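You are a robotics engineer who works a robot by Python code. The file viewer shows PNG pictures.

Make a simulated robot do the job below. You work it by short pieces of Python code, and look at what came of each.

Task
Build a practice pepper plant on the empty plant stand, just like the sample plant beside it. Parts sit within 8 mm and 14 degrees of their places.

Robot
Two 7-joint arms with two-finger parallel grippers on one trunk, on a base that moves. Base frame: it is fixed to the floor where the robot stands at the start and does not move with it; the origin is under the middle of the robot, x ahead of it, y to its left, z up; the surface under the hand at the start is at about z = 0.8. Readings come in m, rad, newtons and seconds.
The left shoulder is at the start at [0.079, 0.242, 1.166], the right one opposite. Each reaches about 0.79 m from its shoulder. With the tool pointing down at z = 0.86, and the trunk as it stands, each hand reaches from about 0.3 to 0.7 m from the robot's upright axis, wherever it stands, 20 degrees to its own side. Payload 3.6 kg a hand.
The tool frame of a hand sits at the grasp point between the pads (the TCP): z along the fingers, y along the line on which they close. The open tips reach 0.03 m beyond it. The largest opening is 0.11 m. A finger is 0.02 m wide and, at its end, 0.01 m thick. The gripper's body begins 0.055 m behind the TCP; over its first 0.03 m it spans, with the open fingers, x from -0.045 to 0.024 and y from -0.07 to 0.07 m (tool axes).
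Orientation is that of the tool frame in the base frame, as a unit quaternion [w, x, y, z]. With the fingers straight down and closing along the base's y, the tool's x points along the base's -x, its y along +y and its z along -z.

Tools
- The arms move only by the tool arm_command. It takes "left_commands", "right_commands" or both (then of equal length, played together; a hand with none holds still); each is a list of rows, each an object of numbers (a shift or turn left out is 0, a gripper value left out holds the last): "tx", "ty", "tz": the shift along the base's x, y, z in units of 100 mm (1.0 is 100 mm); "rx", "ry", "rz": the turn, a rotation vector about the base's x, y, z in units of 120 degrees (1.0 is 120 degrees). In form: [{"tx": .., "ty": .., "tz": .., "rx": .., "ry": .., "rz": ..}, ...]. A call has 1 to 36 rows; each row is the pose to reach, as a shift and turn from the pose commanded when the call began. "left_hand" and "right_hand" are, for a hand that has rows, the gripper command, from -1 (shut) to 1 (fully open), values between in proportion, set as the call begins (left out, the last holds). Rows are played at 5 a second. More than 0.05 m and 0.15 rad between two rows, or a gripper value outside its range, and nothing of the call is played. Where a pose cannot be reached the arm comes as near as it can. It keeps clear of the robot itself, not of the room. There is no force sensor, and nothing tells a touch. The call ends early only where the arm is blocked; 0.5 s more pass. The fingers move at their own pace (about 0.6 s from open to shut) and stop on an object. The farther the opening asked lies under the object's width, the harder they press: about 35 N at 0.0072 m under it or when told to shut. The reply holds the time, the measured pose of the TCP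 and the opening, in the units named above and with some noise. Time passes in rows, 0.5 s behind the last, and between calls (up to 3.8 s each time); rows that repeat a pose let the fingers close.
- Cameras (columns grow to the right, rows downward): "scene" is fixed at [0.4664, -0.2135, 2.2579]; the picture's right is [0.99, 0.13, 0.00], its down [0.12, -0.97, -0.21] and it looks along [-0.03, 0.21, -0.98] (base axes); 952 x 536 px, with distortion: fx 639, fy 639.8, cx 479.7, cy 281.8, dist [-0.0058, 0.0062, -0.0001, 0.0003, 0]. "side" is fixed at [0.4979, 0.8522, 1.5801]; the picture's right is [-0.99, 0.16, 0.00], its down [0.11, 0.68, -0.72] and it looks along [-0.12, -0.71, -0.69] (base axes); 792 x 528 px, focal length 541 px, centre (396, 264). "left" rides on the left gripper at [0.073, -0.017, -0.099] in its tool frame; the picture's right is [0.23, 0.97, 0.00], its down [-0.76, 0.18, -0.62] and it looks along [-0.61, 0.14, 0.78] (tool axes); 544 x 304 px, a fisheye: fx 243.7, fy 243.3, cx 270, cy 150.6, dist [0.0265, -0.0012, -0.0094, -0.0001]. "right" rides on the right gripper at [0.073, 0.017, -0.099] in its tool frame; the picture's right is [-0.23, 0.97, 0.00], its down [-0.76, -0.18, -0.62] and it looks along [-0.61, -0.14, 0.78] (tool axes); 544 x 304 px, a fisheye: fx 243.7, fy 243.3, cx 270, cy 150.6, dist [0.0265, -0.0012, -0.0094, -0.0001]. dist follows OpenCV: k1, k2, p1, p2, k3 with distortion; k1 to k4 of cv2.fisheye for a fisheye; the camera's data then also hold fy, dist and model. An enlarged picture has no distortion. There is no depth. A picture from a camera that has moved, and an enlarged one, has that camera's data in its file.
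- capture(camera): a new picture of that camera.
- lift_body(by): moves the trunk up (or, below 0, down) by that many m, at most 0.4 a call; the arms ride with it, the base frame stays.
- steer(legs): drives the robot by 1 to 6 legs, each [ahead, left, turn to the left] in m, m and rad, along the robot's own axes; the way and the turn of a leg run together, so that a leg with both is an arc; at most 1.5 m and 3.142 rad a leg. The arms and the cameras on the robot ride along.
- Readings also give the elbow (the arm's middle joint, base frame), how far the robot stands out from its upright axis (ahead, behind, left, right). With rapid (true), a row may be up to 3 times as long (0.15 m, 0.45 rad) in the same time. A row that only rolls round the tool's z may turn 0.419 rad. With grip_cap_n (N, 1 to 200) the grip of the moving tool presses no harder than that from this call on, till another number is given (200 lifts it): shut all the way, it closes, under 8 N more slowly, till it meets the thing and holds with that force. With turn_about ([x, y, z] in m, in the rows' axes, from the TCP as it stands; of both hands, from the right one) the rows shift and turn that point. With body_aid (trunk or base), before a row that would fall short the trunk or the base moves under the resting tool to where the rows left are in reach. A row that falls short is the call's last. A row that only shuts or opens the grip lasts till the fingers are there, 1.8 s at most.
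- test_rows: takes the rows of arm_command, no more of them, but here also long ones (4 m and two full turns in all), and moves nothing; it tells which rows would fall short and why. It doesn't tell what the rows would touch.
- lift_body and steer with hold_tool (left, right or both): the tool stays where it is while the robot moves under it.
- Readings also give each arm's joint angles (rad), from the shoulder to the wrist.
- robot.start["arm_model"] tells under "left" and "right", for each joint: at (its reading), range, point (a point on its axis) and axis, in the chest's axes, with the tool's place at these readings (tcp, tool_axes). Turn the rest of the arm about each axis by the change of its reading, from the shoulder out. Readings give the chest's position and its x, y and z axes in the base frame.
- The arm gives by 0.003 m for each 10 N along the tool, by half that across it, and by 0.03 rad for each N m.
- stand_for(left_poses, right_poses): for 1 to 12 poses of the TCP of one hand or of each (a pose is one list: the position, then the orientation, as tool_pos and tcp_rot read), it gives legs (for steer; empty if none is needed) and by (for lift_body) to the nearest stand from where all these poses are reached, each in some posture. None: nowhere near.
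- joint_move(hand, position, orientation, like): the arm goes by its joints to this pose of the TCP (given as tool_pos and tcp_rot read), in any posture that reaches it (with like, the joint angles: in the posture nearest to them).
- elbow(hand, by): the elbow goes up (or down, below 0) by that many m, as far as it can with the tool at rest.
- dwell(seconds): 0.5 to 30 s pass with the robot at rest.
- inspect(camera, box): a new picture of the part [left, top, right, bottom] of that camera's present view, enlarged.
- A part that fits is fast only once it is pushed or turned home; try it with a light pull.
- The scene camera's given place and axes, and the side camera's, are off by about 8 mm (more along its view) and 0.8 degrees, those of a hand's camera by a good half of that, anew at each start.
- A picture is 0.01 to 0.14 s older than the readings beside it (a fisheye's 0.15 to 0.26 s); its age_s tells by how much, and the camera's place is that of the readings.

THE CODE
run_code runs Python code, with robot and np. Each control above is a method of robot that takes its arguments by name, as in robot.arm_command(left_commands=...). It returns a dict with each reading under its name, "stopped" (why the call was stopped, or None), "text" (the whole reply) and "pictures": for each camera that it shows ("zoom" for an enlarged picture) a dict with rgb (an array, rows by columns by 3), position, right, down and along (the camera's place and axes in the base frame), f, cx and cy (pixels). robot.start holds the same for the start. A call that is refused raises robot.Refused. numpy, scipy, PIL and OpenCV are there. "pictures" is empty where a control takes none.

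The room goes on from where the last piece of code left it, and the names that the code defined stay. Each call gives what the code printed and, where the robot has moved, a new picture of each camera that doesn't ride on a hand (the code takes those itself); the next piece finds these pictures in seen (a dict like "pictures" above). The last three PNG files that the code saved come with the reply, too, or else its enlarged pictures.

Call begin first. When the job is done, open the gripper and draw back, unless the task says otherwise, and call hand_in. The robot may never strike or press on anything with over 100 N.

Request:
begin()

```text
The code runs in /workdir/runs/start0.
t: 0.0
left_tool_pos: [0.3123, 0.2684, 1.1079]
left_tcp_rot: [0.001, 0.0, 1.0, 0.0]
left_gripper_width: 0.1098
left_joint angles: [2.105, 1.215, -1.41, 2.41, 2.861, -2.262, 2.079]
left_elbow: [0.2021, 0.5276, 1.2182]
right_tool_pos: [0.4039, -0.0786, 1.1098]
right_tcp_rot: [0.0, 0.0, 1.0, 0.001]
right_gripper_width: 0.1099
right_joint angles: [2.229, 0.475, -1.686, 1.937, -1.705, 1.85, -2.302]
right_elbow: [0.3364, -0.3563, 1.3016]
trunk travel left (down, up): [-0.282, 0.481]
robot x, y, heading: [0.0022, 0.0002, 0.001]
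stands out: [0.464, 0.276, 0.587, 0.419]
chest position: [0.059, 0.0007, 1.1692]
chest axes: [[0.9864, 0.0, -0.1643], [0.0, 1.0, -0.0001], [0.1643, 0.0001, 0.9864]]
at 0 s; pictures: scene, side
```

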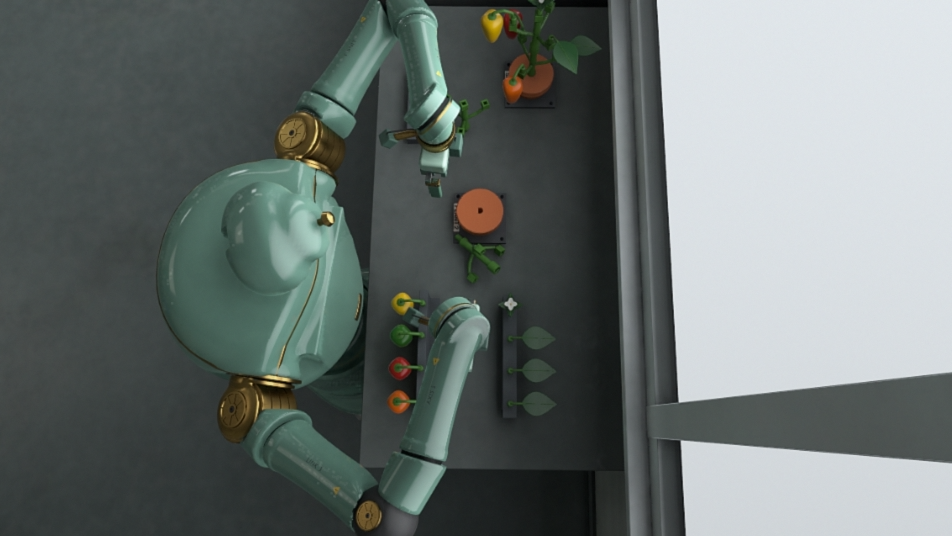

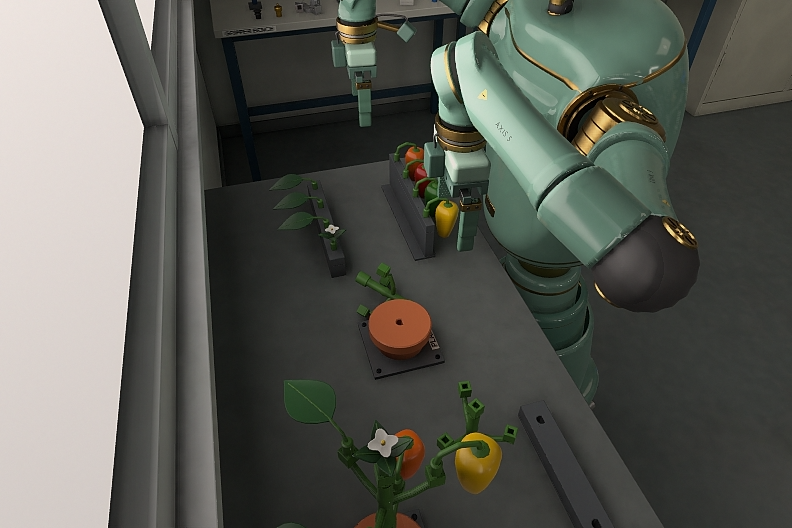

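```python
import numpy as np, cv2, json
from PIL import Image
print(robot.start.keys())
print(robot.start['arm_model'])
def save(p,name):
    Image.fromarray(np.asarray(p['rgb']).astype(np.uint8)).save(name)
r=robot.inspect(camera='scene', box=[440,0,640,130]); save(r['pictures']['zoom'],'a.png'); print(r['text']); print({k:v for k,v in r['pictures']['zoom'].items() if k!='rgb'}, r['pictures']['zoom']['rgb'].shape)
r=robot.inspect(camera='scene', box=[400,170,600,300]); save(r['pictures']['zoom'],'b.png')
r=robot.inspect(camera='side', box=[260,348,560,528]); save(r['pictures']['zoom'],'c.png')
```

```text
dict_keys(['stopped', 'text', 't', 'left_tool_pos', 'left_tcp_rot', 'left_gripper_width', 'left_joint angles', 'left_elbow', 'right_tool_pos', 'right_tcp_rot', 'right_gripper_width', 'right_joint angles', 'right_elbow', 'trunk travel left (down, up)', 'robot x, y, heading', 'stands out', 'chest position', 'chest axes', 'pictures', 'arm_model'])
{'left': {'at': [2.10539, 1.21423, -1.41092, 2.4103, 2.8599, -2.26212, 2.07956], 'range': [[-1.15192, 2.96706], [-0.40143, 2.56563], [-2.56563, 2.56563], [0.03491, 2.51327], [-2.86234, 2.86234], [-2.86234, 2.86234], [-3.00197, 3.00197]], 'point': [[0.0194, 0.1736, 0.0002], [0.0194, 0.2416, 0.0002], [0.0475, 0.3293, 0.0169], [0.1339, 0.5239, 0.0735], [0.1786, 0.4492, 0.1155], [0.2283, 0.2675, 0.1691], [0.2374, 0.2675, 0.1149]], 'axis': [[0.0, -1.0, -0.0001], [-0.51, -0.0001, 0.8602], [-0.3002, -0.9371, -0.1781], [0.6318, -0.0555, -0.7731], [-0.2538, 0.9276, -0.274], [-0.8288, 0.4212, 0.3684], [-0.1648, 0.0006, 0.9863]], 'slides': [False, False, False, False, False, False, False], 'tcp': [0.2597, 0.2674, -0.0183], 'tool_axes': [[-0.9863, -0.001, -0.1648], [-0.0009, 1.0, -0.0007], [0.1648, -0.0006, -0.9863]]}, 'right': {'at': [2.22948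, 0.47508, -1.68599, 1.93644, -1.70588, 1.84918, -2.30191], 'range': [[-1.15192, 2.96706], [-0.40143, 2.56563], [-2.56563, 2.56563], [0.03491, 2.51327], [-2.86234, 2.86234], [-2.86234, 2.86234], [-3.00197, 3.00197]], 'point': [[0.0194, -0.1738, 0.0002], [0.0194, -0.2418, 0.0002], [0.0852, -0.2846, 0.0511], [0.2512, -0.3588, 0.1756], [0.2887, -0.2709, 0.1905], [0.318, -0.0773, 0.1867], [0.327, -0.0773, 0.1324]], 'axis': [[0.0, -1.0, -0.0001], [0.6125, 0.0001, -0.7905], [0.703, -0.4574, 0.5446], [-0.5669, 0.1021, 0.8174], [0.1498, 0.9885, -0.0196], [-0.5541, 0.578, -0.599], [0.164, 0.0001, -0.9865]], 'slides': [False, False, False, False, False, False, False], 'tcp': [0.3492, -0.0773, -0.0007], 'tool_axes': [[-0.9865, -0.0003, -0.164], [-0.0004, 1.0, 0.0001], [0.164, 0.0001, -0.9865]]}}
4.13 times; it has an f, cx and cy of its own
{'position': array([ 0.4664, -0.2135,  2.2579]), 'right': array([0.9921, 0.1258, 0.    ]), 'down': array([ 0.1231, -0.9703, -0.2084]), 'along': array([-0.0262,  0.2068, -0.978 ]), 'f': 2637.1, 'cx': 227.0, 'cy': 1162.4, 'age_s': 0.079} (537, 952, 3)
at 0 s; pictures: a.png, b.png, c.png
```

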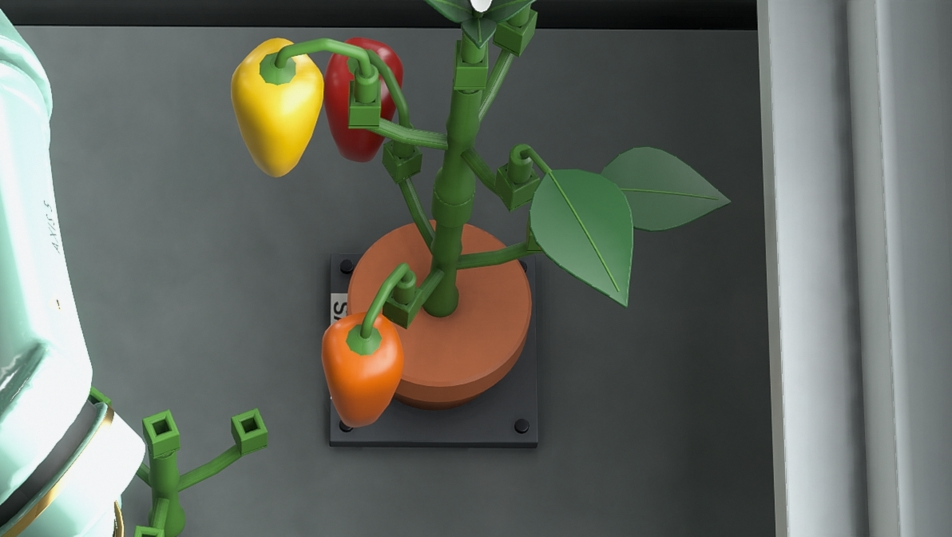

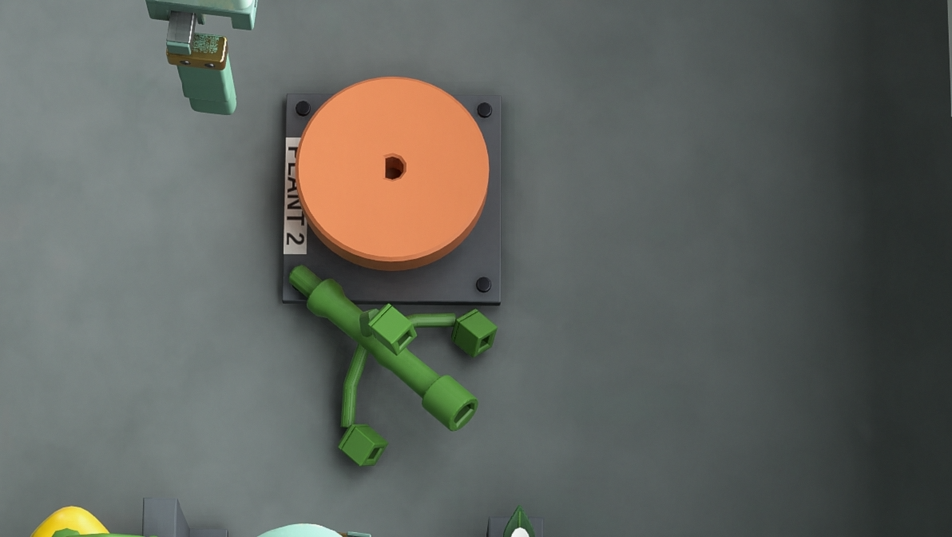

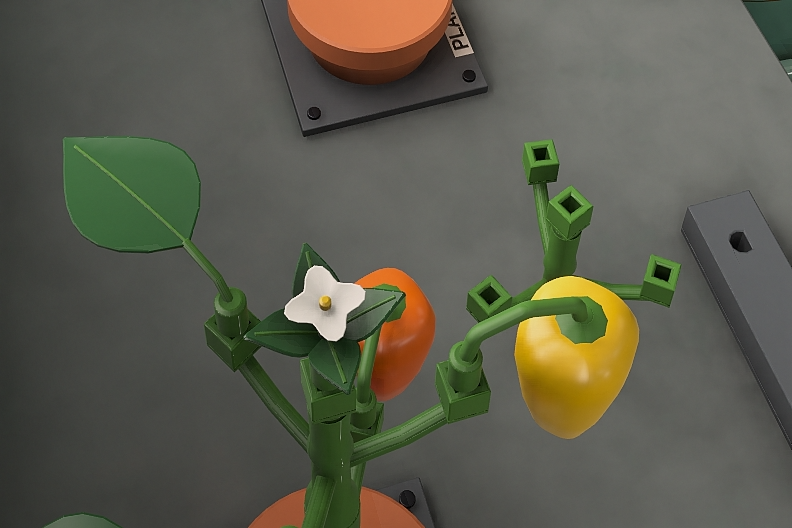

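```python
r=robot.inspect(camera='scene', box=[370,275,590,430]); save(r['pictures']['zoom'],'a.png')
r=robot.inspect(camera='side', box=[260,130,480,290]); save(r['pictures']['zoom'],'b.png')
r=robot.inspect(camera='side', box=[400,370,640,528]); save(r['pictures']['zoom'],'c.png')
```

```text
at 0 s; pictures: a.png, b.png, c.png
```

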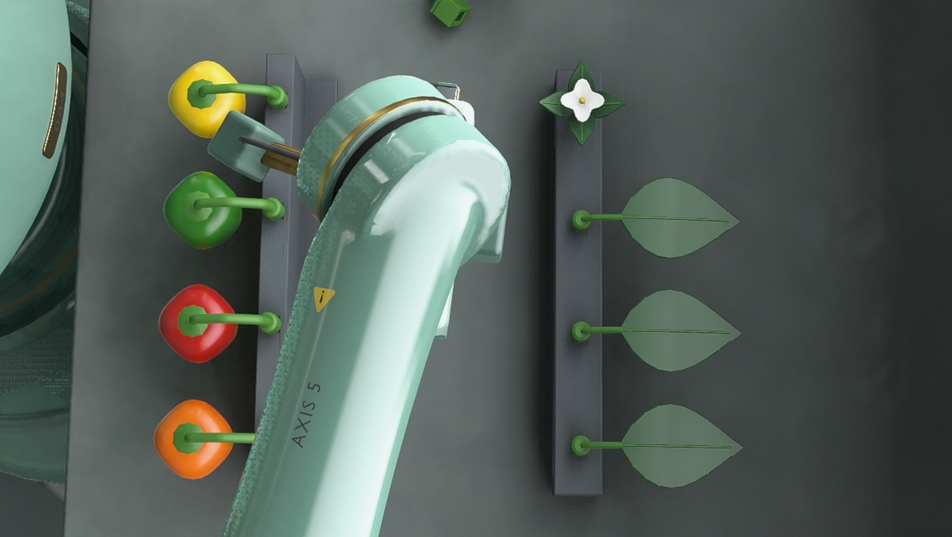

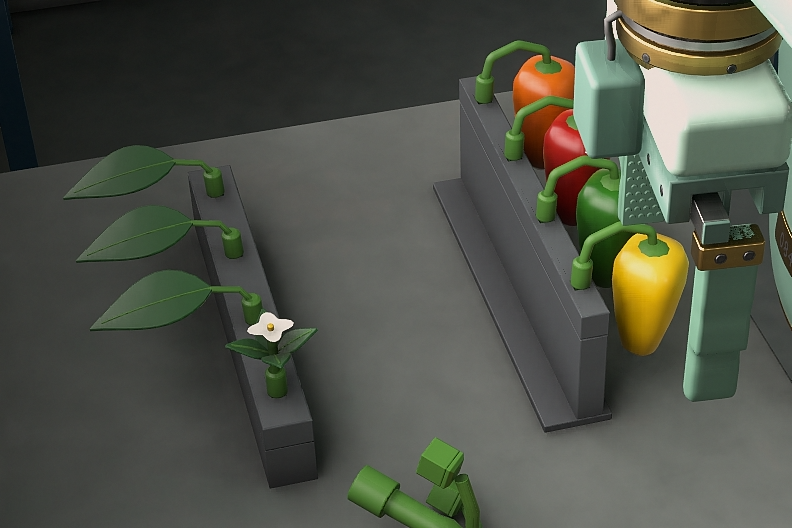

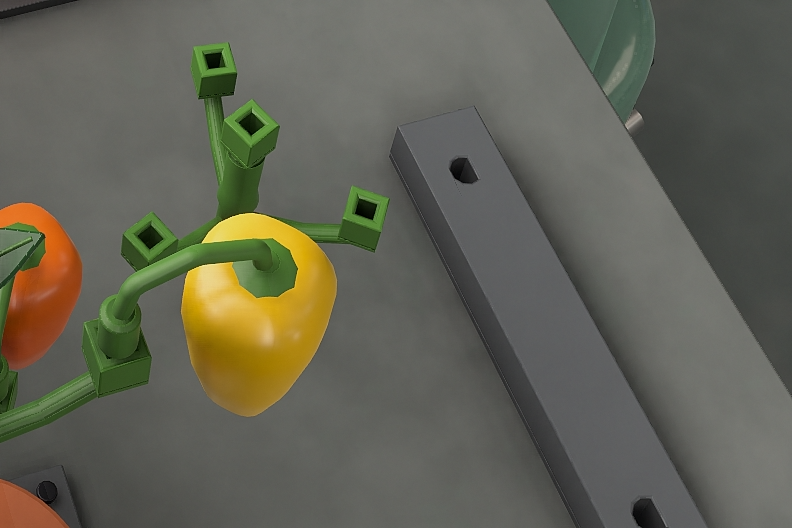

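```python
r=robot.capture(camera='left'); save(r['pictures']['left'],'a.png'); print({k:v for k,v in r['pictures']['left'].items() if k!='rgb'}); print(r['text'])
r=robot.capture(camera='right'); save(r['pictures']['right'],'b.png'); print({k:v for k,v in r['pictures']['right'].items() if k!='rgb'})
```

```text
{'position': array([0.2406, 0.25  , 1.2064]), 'right': array([-2.273e-01,  9.738e-01,  8.000e-04]), 'down': array([0.7621, 0.1774, 0.6227]), 'along': array([ 0.6063,  0.1422, -0.7824]), 'f': 243.7, 'cx': 270.0, 'cy': 150.6, 'fy': 243.3, 'dist': array([ 0.0265, -0.0012, -0.0094, -0.0001]), 'model': 'fisheye', 'age_s': 0.227}
taken
{'position': array([ 0.3306, -0.0609,  1.2098]), 'right': array([ 2.282e-01,  9.736e-01, -4.000e-04]), 'down': array([ 0.7626, -0.1785,  0.6218]), 'along': array([ 0.6053, -0.1422, -0.7832]), 'f': 243.7, 'cx': 270.0, 'cy': 150.6, 'fy': 243.3, 'dist': array([ 0.0265, -0.0012, -0.0094, -0.0001]), 'model': 'fisheye', 'age_s': 0.222}
at 0 s; pictures: a.png, b.png
```

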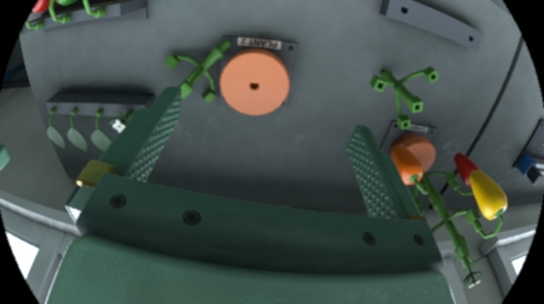

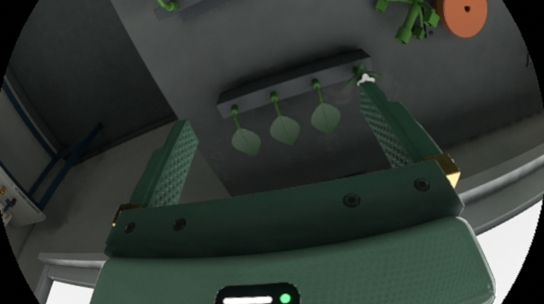

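```python
import time
from scipy.spatial.transform import Rotation as Rot
from scipy.optimize import least_squares
SHOTS={}
def insp(cam,box,name=None,key=None):
    r=robot.inspect(camera=cam, box=[int(b) for b in box]); p=r['pictures']['zoom']
    if name: save(p,name)
    if key: SHOTS[key]=p
    return p
p=insp('left',[350,40,470,150],'a.png'); print({k:v for k,v in p.items() if k!='rgb'},p['rgb'].shape)
p=insp('left',[380,110,544,304],'b.png')
p=insp('left',[150,20,320,130],'c.png')
```

```text
{'position': array([0.2406, 0.25  , 1.2064]), 'right': array([-2.273e-01,  9.738e-01,  8.000e-04]), 'down': array([0.7621, 0.1774, 0.6227]), 'along': array([ 0.6063,  0.1422, -0.7824]), 'f': 665.1, 'cx': -226.0, 'cy': 486.0, 'age_s': 0.227} (544, 544, 3)
at 0 s; pictures: a.png, b.png, c.png
```

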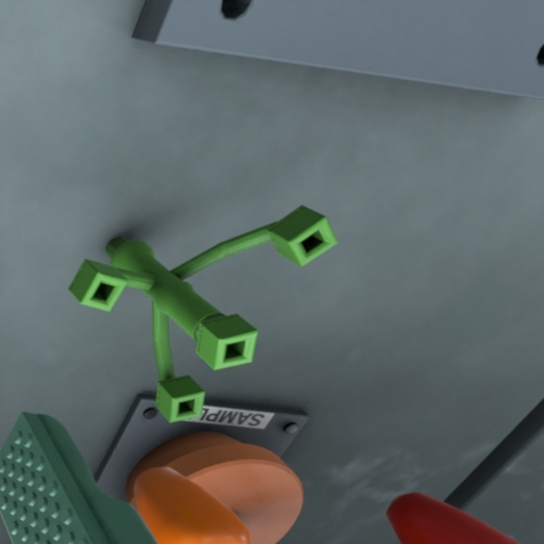

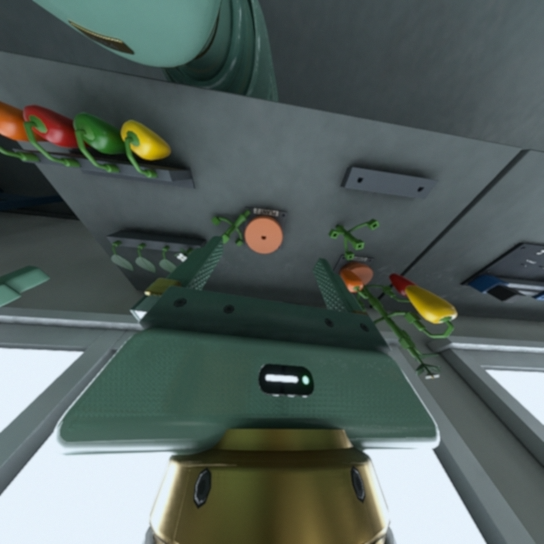

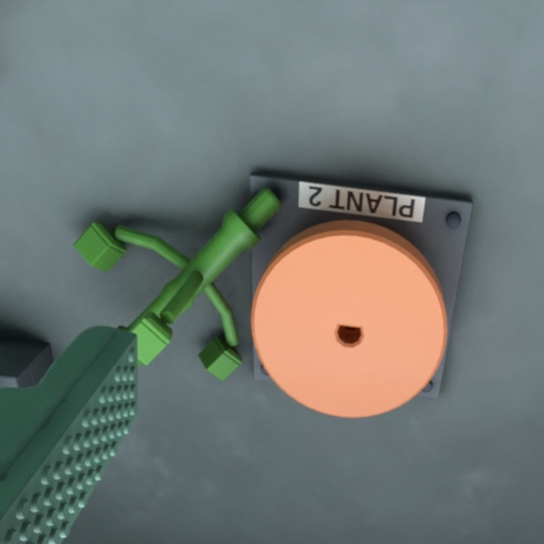

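```python
np.set_printoptions(precision=4,suppress=True,linewidth=160)
def Rq(q): 
    q=np.array(q,float); return Rot.from_quat([q[1],q[2],q[3],q[0]])
def qR(R):
    q=R.as_quat(); return [float(q[3]),float(q[0]),float(q[1]),float(q[2])]
L=[]
for i in range(8):
    r=robot.dwell(seconds=0.5)
    L.append(list(r['left_tool_pos'])+list(r['left_tcp_rot'])+list(r['right_tool_pos'])+list(r['right_tcp_rot'])+list(r['robot x, y, heading'])+[r['left_gripper_width']])
L=np.array(L); print(L); print(L.std(0))
print(r['text'])
r=robot.capture(camera='left'); print(r.keys()); print({k:v for k,v in r['pictures']['left'].items() if k!='rgb'})
```

```text
[[ 0.3123  0.2683  1.1079  0.001   0.001   1.      0.      0.4039 -0.0786  1.1098  0.      0.      1.      0.001   0.0022  0.0002  0.001   0.1098]
 [ 0.3123  0.2684  1.1079  0.001   0.      1.      0.      0.4039 -0.0786  1.1098  0.      0.      1.      0.001   0.0022  0.0002  0.001   0.1098]
 [ 0.3123  0.2684  1.1079  0.001   0.      1.      0.      0.4039 -0.0786  1.1098  0.      0.      1.      0.001   0.0022  0.0002  0.001   0.1098]
 [ 0.3123  0.2684  1.1079  0.001   0.      1.      0.      0.4039 -0.0786  1.1098  0.      0.      1.      0.001   0.0022  0.0002  0.001   0.1098]
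 [ 0.3123  0.2684  1.1079  0.001   0.      1.      0.      0.4039 -0.0786  1.1098  0.      0.      1.      0.001   0.0022  0.0002  0.001   0.1098]
 [ 0.3123  0.2684  1.108   0.001   0.      1.      0.      0.4039 -0.0786  1.1098  0.      0.      1.      0.001   0.0022  0.0002  0.001   0.1098]
 [ 0.3123  0.2684  1.1079  0.001   0.      1.      0.      0.4039 -0.0786  1.1098  0.      0.      1.      0.001   0.0022  0.0002  0.001   0.1098]
 [ 0.3123  0.2684  1.1079  0.001   0.      1.      0.      0.4039 -0.0786  1.1098  0.      0.      1.      0.001   0.0022  0.0002  0.001   0.1098]]
[0.     0.     0.     0.     0.0003 0.     0.     0.     0.     0.     0.     0.     0.     0.     0.     0.     0.     0.    ]
t: 4.1
left_tool_pos: [0.3123, 0.2684, 1.1079]
left_tcp_rot: [0.001, 0.0, 1.0, 0.0]
left_gripper_width: 0.1098
left_joint angles: [2.105, 1.215, -1.41, 2.41, 2.861, -2.262, 2.079]
left_elbow: [0.2021, 0.5276, 1.2182]
right_tool_pos: [0.4039, -0.0786, 1.1098]
right_tcp_rot: [0.0, 0.0, 1.0, 0.001]
right_gripper_width: 0.1099
right_joint angles: [2.229, 0.475, -1.686, 1.937, -1.705, 1.85, -2.302]
right_elbow: [0.3364, -0.3563, 1.3016]
trunk travel left (down, up): [-0.282, 0.481]
robot x, y, heading: [0.0022, 0.0002, 0.001]
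stands out: [0.464, 0.276, 0.587, 0.419]
chest position: [0.059, 0.0007, 1.1692]
chest axes: [[0.9864, 0.0, -0.1643], [0.0, 1.0, -0.0001], [0.1643, 0.0001, 0.9864]]
dict_keys(['stopped', 'text', 'taken', 'pictures'])
{'position': array([0.2406, 0.25  , 1.2064]), 'right': array([-0.2273,  0.9738,  0.0009]), 'down': array([0.7621, 0.1773, 0.6227]), 'along': array([ 0.6063,  0.1422, -0.7824]), 'f': 243.7, 'cx': 270.0, 'cy': 150.6, 'fy': 243.3, 'dist': array([ 0.0265, -0.0012, -0.0094, -0.0001]), 'model': 'fisheye', 'age_s': 0.223}
at 4 s; pictures: scene, side
```

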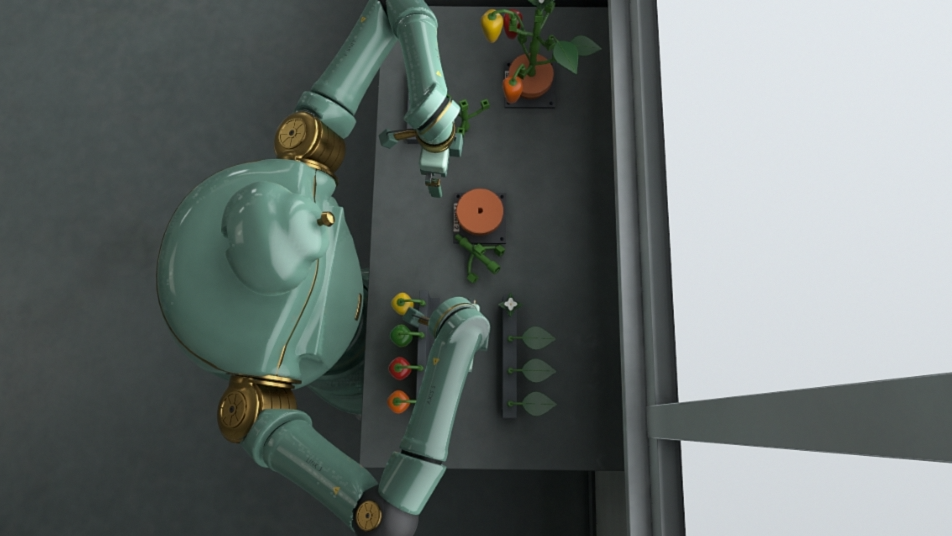

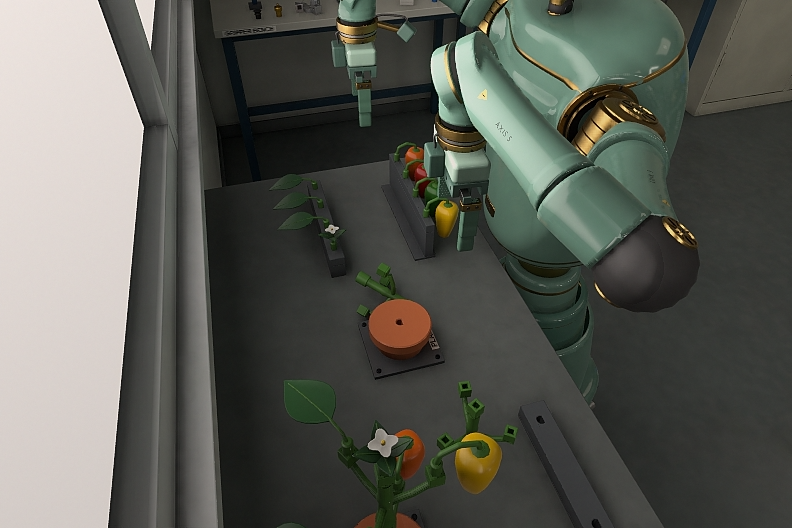

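```python
def camR(p):
    M=np.array([p['right'],p['down'],p['along']],float).T
    U,S,Vt=np.linalg.svd(M); return U@Vt
def ray_c(p,uv):
    u,v=uv; fx=p['f']; fy=p.get('fy',fx)
    K=np.array([[fx,0,p['cx']],[0,fy,p['cy']],[0,0,1.]])
    if p.get('dist') is not None:
        pt=np.array([[[u,v]]],float)
        if p.get('model')=='fisheye': x,y=cv2.fisheye.undistortPoints(pt,K,np.array(p['dist'],float))[0,0]
        else: x,y=cv2.undistortPoints(pt,K,np.array(p['dist'],float))[0,0]
    else: x,y=(u-p['cx'])/fx,(v-p['cy'])/fy
    d=np.array([x,y,1.]); return d/np.linalg.norm(d)
def ray(p,uv): return np.array(p['position'],float), camR(p)@ray_c(p,uv)
def proj_c(p,Xc):
    Xc=np.atleast_2d(Xc); fx=p['f']; fy=p.get('fy',fx)
    K=np.array([[fx,0,p['cx']],[0,fy,p['cy']],[0,0,1.]])
    if p.get('dist') is not None:
        if p.get('model')=='fisheye':
            r=np.hypot(Xc[:,0],Xc[:,1]); th=np.arctan2(r,Xc[:,2]); k=p['dist']
            td=th*(1+k[0]*th**2+k[1]*th**4+k[2]*th**6+k[3]*th**8)
            return np.c_[p['cx']+fx*td*Xc[:,0]/r,p['cy']+fy*td*Xc[:,1]/r]
        return cv2.projectPoints(Xc.reshape(-1,1,3),np.zeros(3),np.zeros(3),K,np.array(p['dist'],float))[0][:,0]
    return np.c_[p['cx']+fx*Xc[:,0]/Xc[:,2],p['cy']+fy*Xc[:,1]/Xc[:,2]]
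def proj(p,X):
    X=np.atleast_2d(np.array(X,float)); return proj_c(p,(X-np.array(p['position']))@camR(p))
def tri_rays(rays):
    A=np.zeros((3,3));b=np.zeros(3)
    for o,d in rays:
        M=np.eye(3)-np.outer(d,d);A+=M;b+=M@o
    X=np.linalg.solve(A,b)
    return X,np.array([np.linalg.norm(np.cross(X-o,d)) for o,d in rays])
def tri(*obs): return tri_rays([ray(p,uv) for p,uv in obs])
def onz(p,uv,z):
    o,d=ray(p,uv); return o+d*(z-o[2])/d[2]
sc=seen['scene']; sd=seen['side']
print({k:v for k,v in sc.items() if k!='rgb'})
for n,a,b in [('hole',(480.5,210.7),(399.3,322.3)),('plate corner +x+y',(506,193),(375,377)),('flower rack',(511,304),(332,229)),('upper top',(464,104),(475.5,407)),('sample flower',(541,-1),(383,442)),('yellow rack stalk',(421,303),(422,206)),('leaf3 plug',(510.5,403),(315,183)),('sample yellow top',(492,13),(479,450))]:
    print(n,*tri((sc,a),(sd,b)))
for uv in [(360,467),(622,470),(609,8),(384,8)]: print(onz(sc,uv,0.8))
```

```text
{'position': array([ 0.4664, -0.2135,  2.2579]), 'right': array([0.9921, 0.1258, 0.    ]), 'down': array([ 0.1231, -0.9703, -0.2084]), 'along': array([-0.0262,  0.2068, -0.978 ]), 'f': 639.0, 'cx': 479.7, 'cy': 281.8, 'fy': 639.8, 'dist': array([-0.0058,  0.0062, -0.0001,  0.0003,  0.    ]), 'model': 'radial', 'age_s': 0.075}
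hole [0.4009 0.2509 0.8521] [0.0087 0.0087]
plate corner +x+y [0.4543 0.3199 0.799 ] [0.0083 0.0083]
flower rack [0.4959 0.0341 0.8979] [0.0073 0.0073]
upper top [0.3341 0.4755 0.9232] [0.0093 0.0093]
sample flower [0.4776 0.6137 1.1279] [0.0074 0.0074]
yellow rack stalk [0.3083 0.0098 0.912 ] [0.0033 0.0033]
leaf3 plug [ 0.5206 -0.1737  0.8643] [0.0073 0.0073]
sample yellow top [0.3811 0.6091 1.0736] [0.0071 0.0071]
[ 0.2185 -0.351   0.8   ]
[ 0.7905 -0.2847  0.8   ]
[0.6664 0.8491 0.8   ]
[0.0929 0.7764 0.8   ]
at 4 s; pictures: none, as the robot has not moved
```

```python
ST={'r':r}
ST['r']=robot.dwell(seconds=0.5)
def upd(r):
    if 'left_tool_pos' in r: ST['r']=r
    return r
def pose(h):
    r=ST['r']; return np.array(r[h+'_tool_pos'],float),Rq(r[h+'_tcp_rot'])
def joints(h): return np.array(ST['r'][h+'_joint angles'],float)
def frame(z,x):
    z=np.array(z,float);z/=np.linalg.norm(z);x=np.array(x,float);x=x-z*(x@z);x/=np.linalg.norm(x)
    return Rot.from_matrix(np.c_[x,np.cross(z,x),z])
R0=frame([0,0,-1],[-1,0,0])
def Rz(d): return Rot.from_euler('z',d,degrees=True)
def Ry(d): return Rot.from_euler('y',d,degrees=True)
def Rx(d): return Rot.from_euler('x',d,degrees=True)
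def mkrows(p0,Q0,wps,step=0.025,astep=0.10):
    rows=[];pp,QQ=p0,Q0
    for p,Q in wps:
        p=np.array(p,float); rv=(Q*QQ.inv()).as_rotvec()
        n=max(1,int(np.ceil(max(np.linalg.norm(p-pp)/step,np.linalg.norm(rv)/astep))))
        for i in range(1,n+1):
            s=i/n; d=(pp+(p-pp)*s-p0)*10; w=(Rot.from_rotvec(rv*s)*QQ*Q0.inv()).as_rotvec()/np.radians(120)
            rows.append(dict(tx=float(d[0]),ty=float(d[1]),tz=float(d[2]),rx=float(w[0]),ry=float(w[1]),rz=float(w[2])))
        pp,QQ=p,Q
    return rows
def status(h):
    p,Q=pose(h); r=ST['r']
    print(h,'pos',p,'z',Q.as_matrix()[:,2],'x',Q.as_matrix()[:,0],'w',r[h+'_gripper_width'],'q',joints(h),'elb',r[h+'_elbow'],'stopped',r['stopped'])
def go(h,p,Q=None,step=0.025,astep=0.10,grip=None,via=[],quiet=False,**kw):
    p0,Q0=pose(h)
    if Q is None: Q=Q0
    rows=mkrows(p0,Q0,list(via)+[(p,Q)],step,astep)
    assert len(rows)<=35,len(rows)
    rows.append(rows[-1])
    a={h+'_commands':rows}
    if grip is not None: a[h+'_hand']=grip
    r=upd(robot.arm_command(**a,**kw))
    p1,Q1=pose(h); e=p1-np.array(p); ea=np.degrees((Q1*Q.inv()).as_rotvec())
    if not quiet or r['stopped'] or np.linalg.norm(e)>0.002: print(h,'at',p1,'err mm',e*1000,'deg',ea,'w',r[h+'_gripper_width'],'stopped',r['stopped'])
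    return r
def test(h,p,Q,via=[]):
    p0,Q0=pose(h); rows=mkrows(p0,Q0,list(via)+[(p,Q)],0.045,0.14)
    r=robot.test_rows(**{h+'_commands':rows}); return r['text']
AM=robot.start['arm_model']
def fk(h,q,allpts=False):
    m=AM[h]; Rm=np.eye(3); t=np.zeros(3); pts=[]
    for i in range(7):
        a=np.array(m['axis'][i]);a=a/np.linalg.norm(a);c=np.array(m['point'][i]); pts.append(Rm@c+t)
        Ri=Rot.from_rotvec(a*(q[i]-m['at'][i])).as_matrix()
        t=t+Rm@(c-Ri@c); Rm=Rm@Ri
    C=np.array(ST['r']['chest axes']).T; c0=np.array(ST['r']['chest position'])
    p=C@(Rm@np.array(m['tcp'])+t)+c0; Q=Rot.from_matrix(C@Rm@np.array(m['tool_axes']).T)
    if allpts: return p,Q,np.array([C@x+c0 for x in pts])
    return p,Q
for h in ['left','right']:
    p,Q,pts=fk(h,joints(h),True); print(p,Q.as_quat(),pose(h)[0]);print(pts)
print(test('left',[0.36,0.25,1.0],R0))
print(test('left',[0.36,0.25,1.0],Rz(60)*R0))
print(test('left',[0.36,0.25,1.0],Rz(-60)*R0))
print(test('right',[0.40,0.25,1.0],Rz(60)*R0))
```

```text
[0.312  0.2681 1.1086] [-0.0006  1.     -0.0009 -0.0001] [0.3123 0.2684 1.1079]
[[0.0782 0.1743 1.1662]
 [0.0782 0.2423 1.1662]
 [0.1086 0.33   1.178 ]
 [0.203  0.5247 1.2195]
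 [0.254  0.4501 1.2537]
 [0.312  0.2685 1.2986]
 [0.312  0.2684 1.2436]]
[ 0.4029 -0.0767  1.1109] [-0.0003  1.     -0.0003 -0.0011] [ 0.4039 -0.0786  1.1098]
[[ 0.0782 -0.1731  1.1662]
 [ 0.0782 -0.2411  1.1662]
 [ 0.1515 -0.2839  1.2056]
 [ 0.3357 -0.3581  1.3011]
 [ 0.3751 -0.2701  1.3095]
 [ 0.4033 -0.0765  1.3009]
 [ 0.4031 -0.0766  1.2458]]
every row is in reach
every row is in reach
every row is in reach
right hand would fall short: row 7, 8 (row 7: joint 2, 7 at its end (1 is at the shoulder); short by 0.028 m and 0.087 rad; no clear posture reaches the last pose from here; it does with the base 0.0 m ahead and 0.1 to the left; it does with the tool turned by [0.506, 0.14, 0.0] rad about the base axes; with body_aid the robot looks for a place from which the rows are in reach)
at 5 s; pictures: scene, side
```

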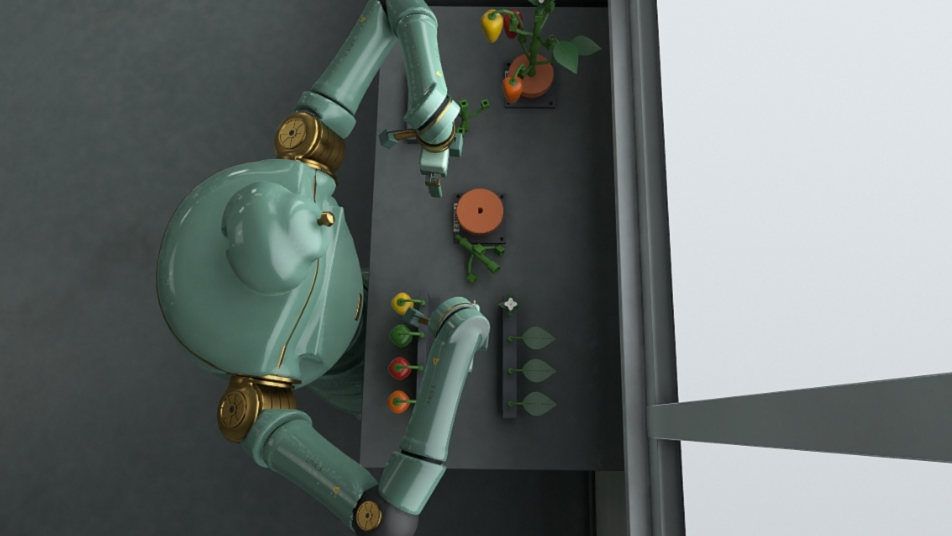

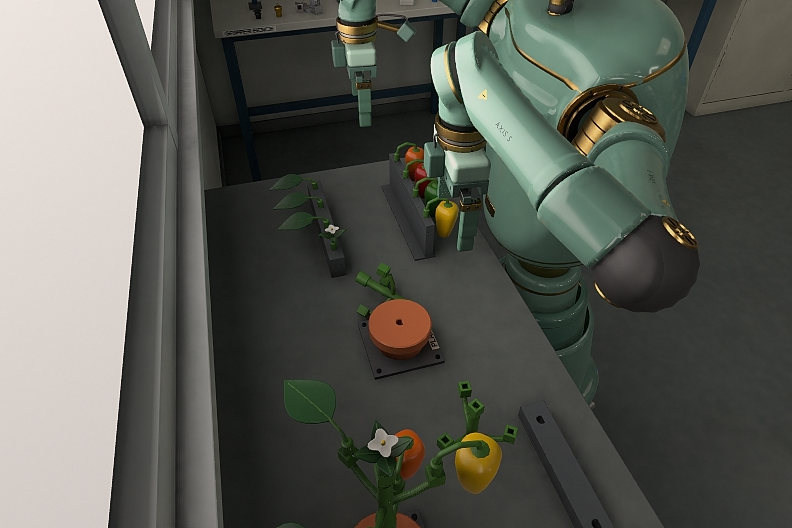

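```python
def capdata(cam):
    return robot.capture(camera=cam)['pictures'][cam]
CORR={c:np.zeros(6) for c in ['left','right','scene','side']}
def fix(p,cam=None,c=None):
    cam=cam or p['cam']; c=CORR[cam] if c is None else c
    Rm=camR(p); q=dict(p); q['position']=np.array(p['position'])+Rm@c[:3]; R2=Rm@Rot.from_rotvec(c[3:]).as_matrix()
    q['right'],q['down'],q['along']=R2.T; return q
def look(cam,X,half,name=None,key=None,full=None):
    f=full or capdata(cam); ff=fix(f,cam); X=np.array(X,float)
    uv=proj(ff,X)[0]; d=np.linalg.norm(X-ff['position']); hp=half/d*f['f']
    H,W=f['rgb'].shape[:2]
    asp=1.0 if cam in('left','right') else W/H
    box=[max(0,uv[0]-hp*asp),max(0,uv[1]-hp),min(W,uv[0]+hp*asp),min(H,uv[1]+hp)]
    p=insp(cam,np.round(box),name); p['cam']=cam; p['tool']={h:pose(h) for h in('left','right')}
    if key: SHOTS[key]=p
    return p
def montage(ps,name,cols=3,labels=None):
    ims=[np.ascontiguousarray(np.asarray(p['rgb'] if isinstance(p,dict) else p).astype(np.uint8)).copy() for p in ps]
    H=max(i.shape[0] for i in ims);W=max(i.shape[1] for i in ims); rows=(len(ims)+cols-1)//cols
    M=np.zeros((rows*H,min(cols,len(ims))*W,3),np.uint8)
    for k,i in enumerate(ims):
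        if labels: cv2.putText(i,str(labels[k]),(5,20),cv2.FONT_HERSHEY_SIMPLEX,0.6,(255,255,0),2)
        M[k//cols*H:k//cols*H+i.shape[0],k%cols*W:k%cols*W+i.shape[1]]=i
    Image.fromarray(M).save(name)
POT=np.array([0.401,0.245,0.845])
go('left',[0.38,0.24,1.03],R0); status('left')
f=capdata('left'); save(f,'a.png')
p=look('left',POT-[0.01,0,0.02],0.085,'b.png','L0',f); print(p['f'],p['rgb'].shape)
```

```text
left at [0.3801 0.239  1.0308] err mm [ 0.1 -1.   0.8] deg [0. 0. 0.] w 0.1098 stopped None
left pos [0.3801 0.239  1.0308] z [ 0.  0. -1.] x [-1.  0.  0.] w 0.1098 q [ 1.799  1.052 -1.438  2.272  2.428 -2.089  1.943] elb [0.2563, 0.5007, 1.1789] stopped None
866.1 (544, 544, 3)
at 6 s; pictures: scene, side, a.png, b.png
```

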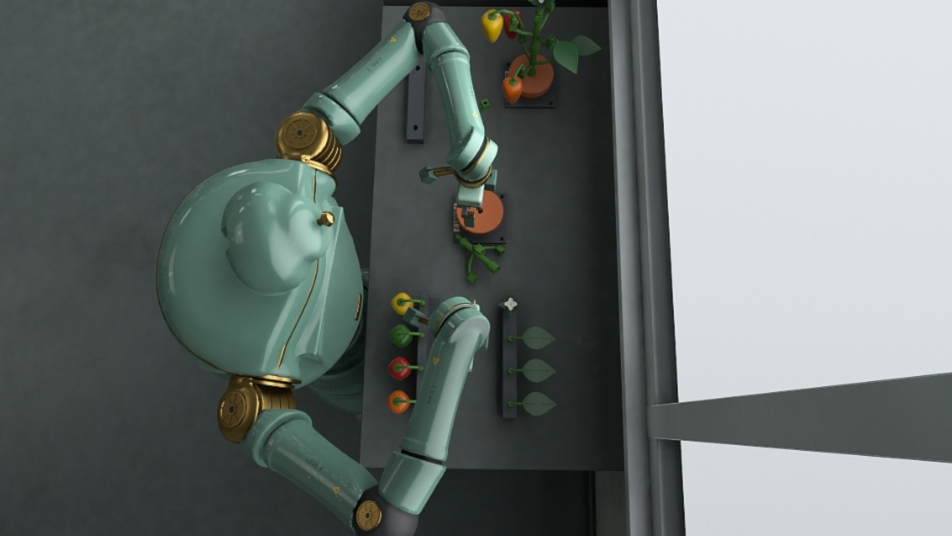

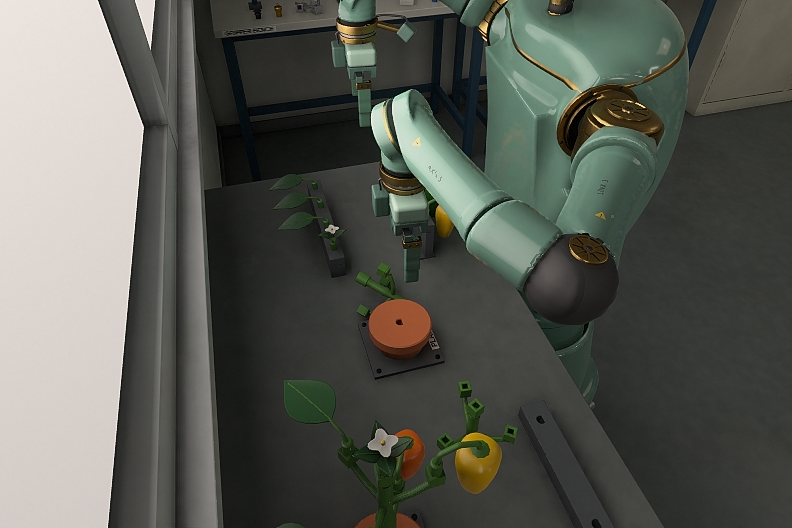

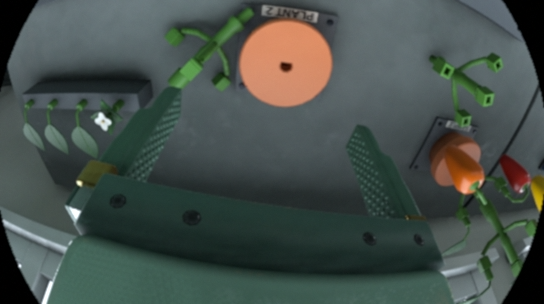

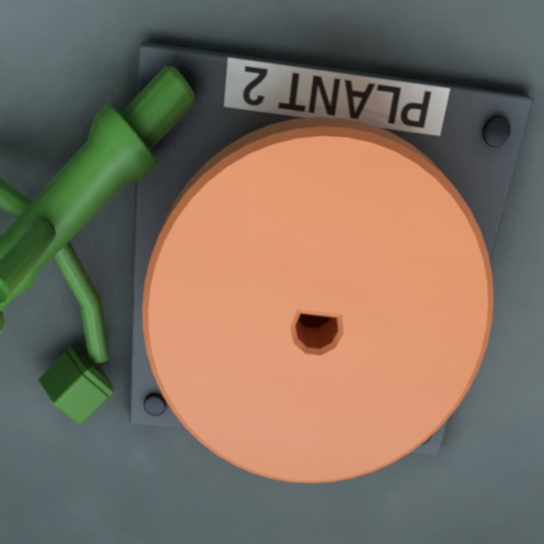

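```python
T=np.array([0.385,0.245,0.82])
def viewpose(T,Q,d=0.17,off=(-0.016,0.0)): return T-Q.apply([off[0],off[1],d])
plan=[('L1',Rz(-45)*R0),('L2',Rz(-85)*R0),('L3',Rx(-20)*Rz(-30)*R0),('L4',Ry(-20)*R0),('L5',Ry(15)*R0),('L6',Rz(45)*R0)]
for k,Q in plan:
    p=viewpose(T,Q)
    t=test('left',p,Q)
    if 'every row' not in t: print(k,t); continue
    go('left',p,Q,quiet=True); status('left')
    look('left',T,0.085,None,k)
    if ST['r']['left_elbow'][0]>0.33 and ST['r']['left_elbow'][1]>0.5: break
montage([SHOTS[k] for k,_ in plan if k in SHOTS],'a.png')
```

```text
left pos [0.3748 0.2559 0.9895] z [ 0.0018 -0.0008 -1.    ] x [-0.7081  0.7061 -0.0018] w 0.1098 q [ 1.548  1.121 -1.306  2.316  2.288 -2.093  1.112] elb [0.2396, 0.509, 1.1422] stopped None
left pos [0.3842 0.2614 0.9908] z [-0.0059  0.0054 -1.    ] x [-0.0833  0.9965  0.0059] w 0.1098 q [ 1.428  1.096 -1.166  2.274  2.33  -2.204  0.442] elb [0.2418, 0.5067, 1.1279] stopped None
left pos [0.3712 0.3111 0.9755] z [ 0.0058 -0.3399 -0.9404] x [-0.8685  0.4644 -0.1732] w 0.1098 q [ 1.237  1.463 -1.089  2.22   2.257 -1.618  0.686] elb [0.1369, 0.547, 1.1485] stopped None
L4 left hand would fall short: row 3, 4, 5 (row 3: joint 4 at its end (1 is at the shoulder); short by 0.013 m and 0.087 rad; the last pose is in reach with the trunk moved by 0.15 m; with body_aid the robot looks for a place from which the rows are in reach)
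left pos [0.4132 0.2444 0.9896] z [-0.2598  0.0045 -0.9656] x [-0.9656  0.0034  0.2598] w 0.1098 q [ 1.655  0.929 -1.449  1.958  2.567 -2.227  1.847] elb [0.2888, 0.4736, 1.1502] stopped None
left pos [0.3737 0.2351 0.9891] z [ 0.0078 -0.0032 -1.    ] x [-0.7067 -0.7075 -0.0032] w 0.1098 q [ 1.744  1.063 -1.532  2.32   2.234 -1.946  2.679] elb [0.2565, 0.4995, 1.1677] stopped None
at 17 s; pictures: scene, side, a.png
```

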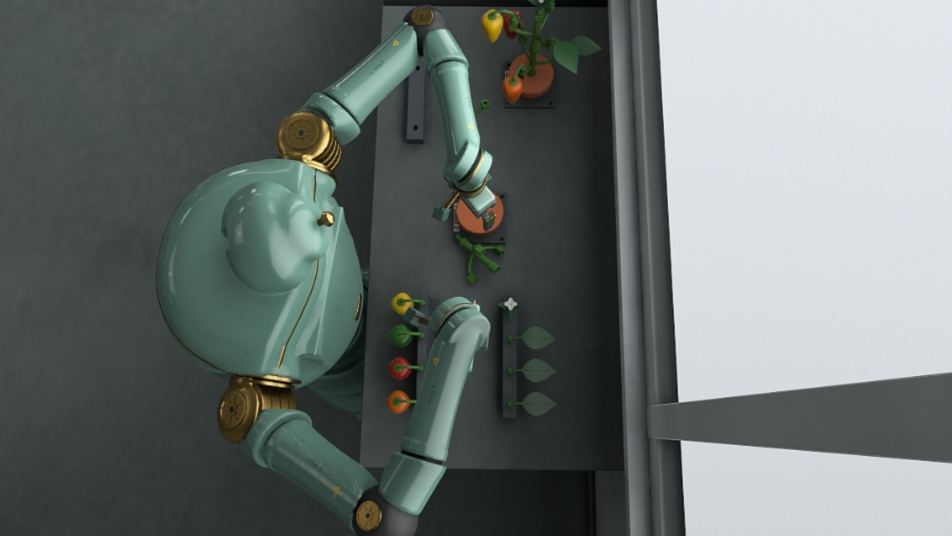

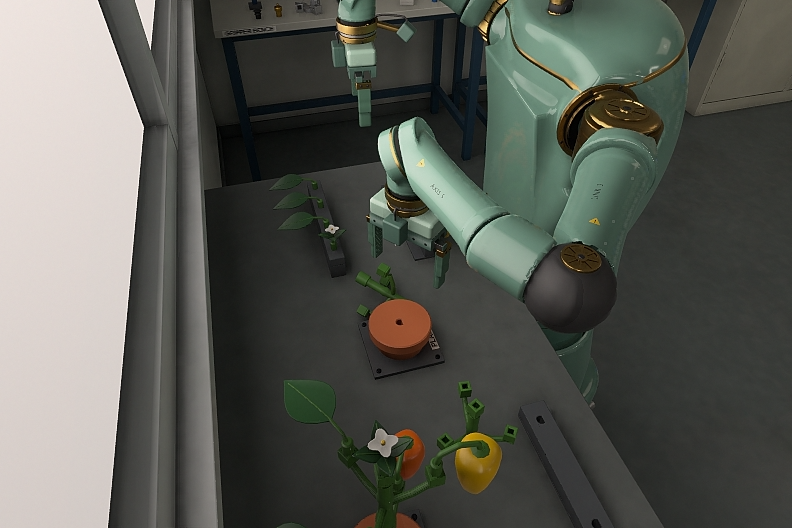

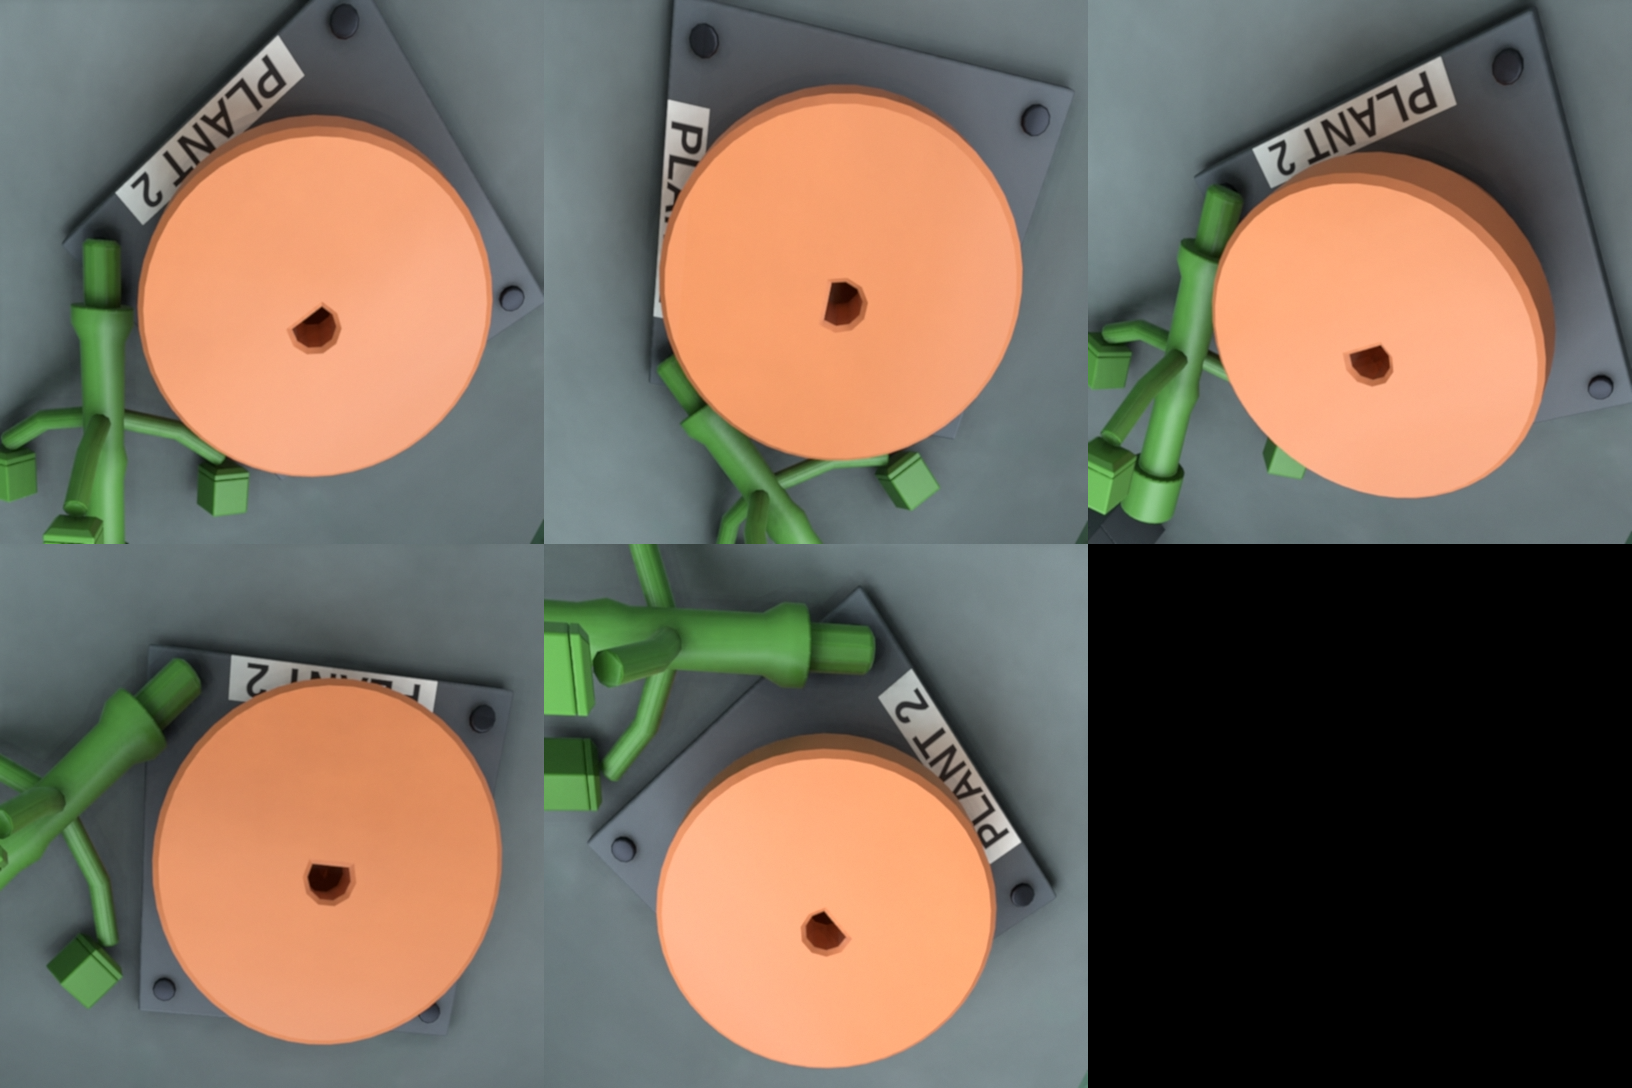

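```python
from scipy.ndimage import map_coordinates, gaussian_filter
def gray(p): return cv2.cvtColor(np.ascontiguousarray(p['rgb']).astype(np.uint8),cv2.COLOR_RGB2GRAY).astype(np.float32)
def subpix(p,uv,w=5):
    c=np.array([[uv]],np.float32); cv2.cornerSubPix(gray(p),c,(w,w),(-1,-1),(3,40,0.001)); return c[0,0].astype(float)
OBS={'L0':dict(A=(227,58),B=(449,88),C=(440,135),D=(224,107)),
'L1':dict(A=(115,193),B=(279,36),C=(304,75),D=(143,224)),
'L2':dict(B=(124,100),C=(166,108),A=(109,317)),
'L3':dict(A=(165,150),B=(353,57),C=(368,104),D=(183,186)),
'L5':dict(A=(231,112),B=(438,138),D=(229,155)),
'L6':dict(A=(368,125),D=(334,153),B=(477,299),C=(448,319))}
for k in OBS:
    for n in OBS[k]:
        s=subpix(SHOTS[k],OBS[k][n]); print(k,n,s-np.array(OBS[k][n]),end='; '); OBS[k][n]=s
    print()
for n in 'ABCD': print(n,*tri(*[(SHOTS[k],OBS[k][n]) for k in OBS if n in OBS[k]]))
print(*tri((SHOTS['L0'],(317,329)),(SHOTS['L1'],(316,327)),(SHOTS['L2'],(297,305)),(SHOTS['L3'],(281,361)),(SHOTS['L5'],(329,336)),(SHOTS['L6'],(280,388))))
def potedge(p,c0):
    # rays from the hole outward: first strong fall of the red channel
    I=gaussian_filter(np.asarray(p['rgb'],float)[...,0],0.8); out=[]
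    for a in np.arange(0,360,6):
        d=np.array([np.cos(np.radians(a)),np.sin(np.radians(a))]); 
        r0=c0[2]; t=np.arange(r0,r0*6,0.25); P=np.array(c0[:2])+t[:,None]*d
        ok=(P[:,0]>1)&(P[:,1]>1)&(P[:,0]<I.shape[1]-2)&(P[:,1]<I.shape[0]-2); t=t[ok];P=P[ok]
        if len(t)<10: continue
        v=map_coordinates(I,[P[:,1],P[:,0]],order=1); g=-np.gradient(v)*4
        idx=np.where(g>3.5)[0]
        if len(idx)==0: continue
        i=idx[0]
        while i+1<len(g) and g[i+1]>g[i]: i+=1
        out.append(P[i])
    return np.array(out)
EDG={}
ims=[]
for k,c in dict(L0=(317,329),L1=(316,327),L2=(297,305),L3=(281,361),L5=(329,336),L6=(280,388)).items():
    EDG[k]=potedge(SHOTS[k],(*c,45)); im=np.ascontiguousarray(SHOTS[k]['rgb']).copy()
    for e in EDG[k]: cv2.circle(im,tuple(int(round(x)) for x in e),1,(0,0,255),-1)
    ims.append(im)
montage(ims,'a.png')
```

```text
L0 A [ 0.6276 -1.3619]; L0 B [ 0.6307 -0.5157]; L0 C [-0.5327  0.4507]; L0 D [-0.602  -0.8071]; 
L1 A [-0.4723 -0.8797]; L1 B [-1.7835 -1.5983]; L1 C [ 0.1802 -0.0308]; L1 D [-0.517   0.6271]; 
L2 B [-0.6349 -0.9   ]; L2 C [-0.6399  0.6212]; L2 A [-0.1334 -1.4393]; 
L3 A [-1.3634 -1.7222]; L3 B [-1.219  -1.5465]; L3 C [0.212  0.0558]; L3 D [0.5403 2.3708]; 
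L5 A [ 0.1192 -1.6448]; L5 B [-0.9322 -1.3012]; L5 D [-0.7968  0.2332]; 
L6 A [-0.6469 -0.9983]; L6 D [-0.4961 -0.2541]; L6 B [ 0.1501 -1.8843]; L6 C [0. 0.]; 
A [0.333  0.2183 0.8131] [0.0003 0.0018 0.0012 0.0016 0.0022 0.0008]
B [0.3248 0.2864 0.813 ] [0.0004 0.0017 0.0012 0.0007 0.0024 0.0009]
C [0.3372 0.2876 0.8125] [0.001  0.0011 0.0009 0.0012 0.0002]
D [0.3461 0.2198 0.8114] [0.0004 0.0022 0.0016 0.002  0.0006]
[0.3901 0.2596 0.8615] [0.0006 0.0018 0.0021 0.0017 0.0021 0.0006]
at 17 s; pictures: a.png
```

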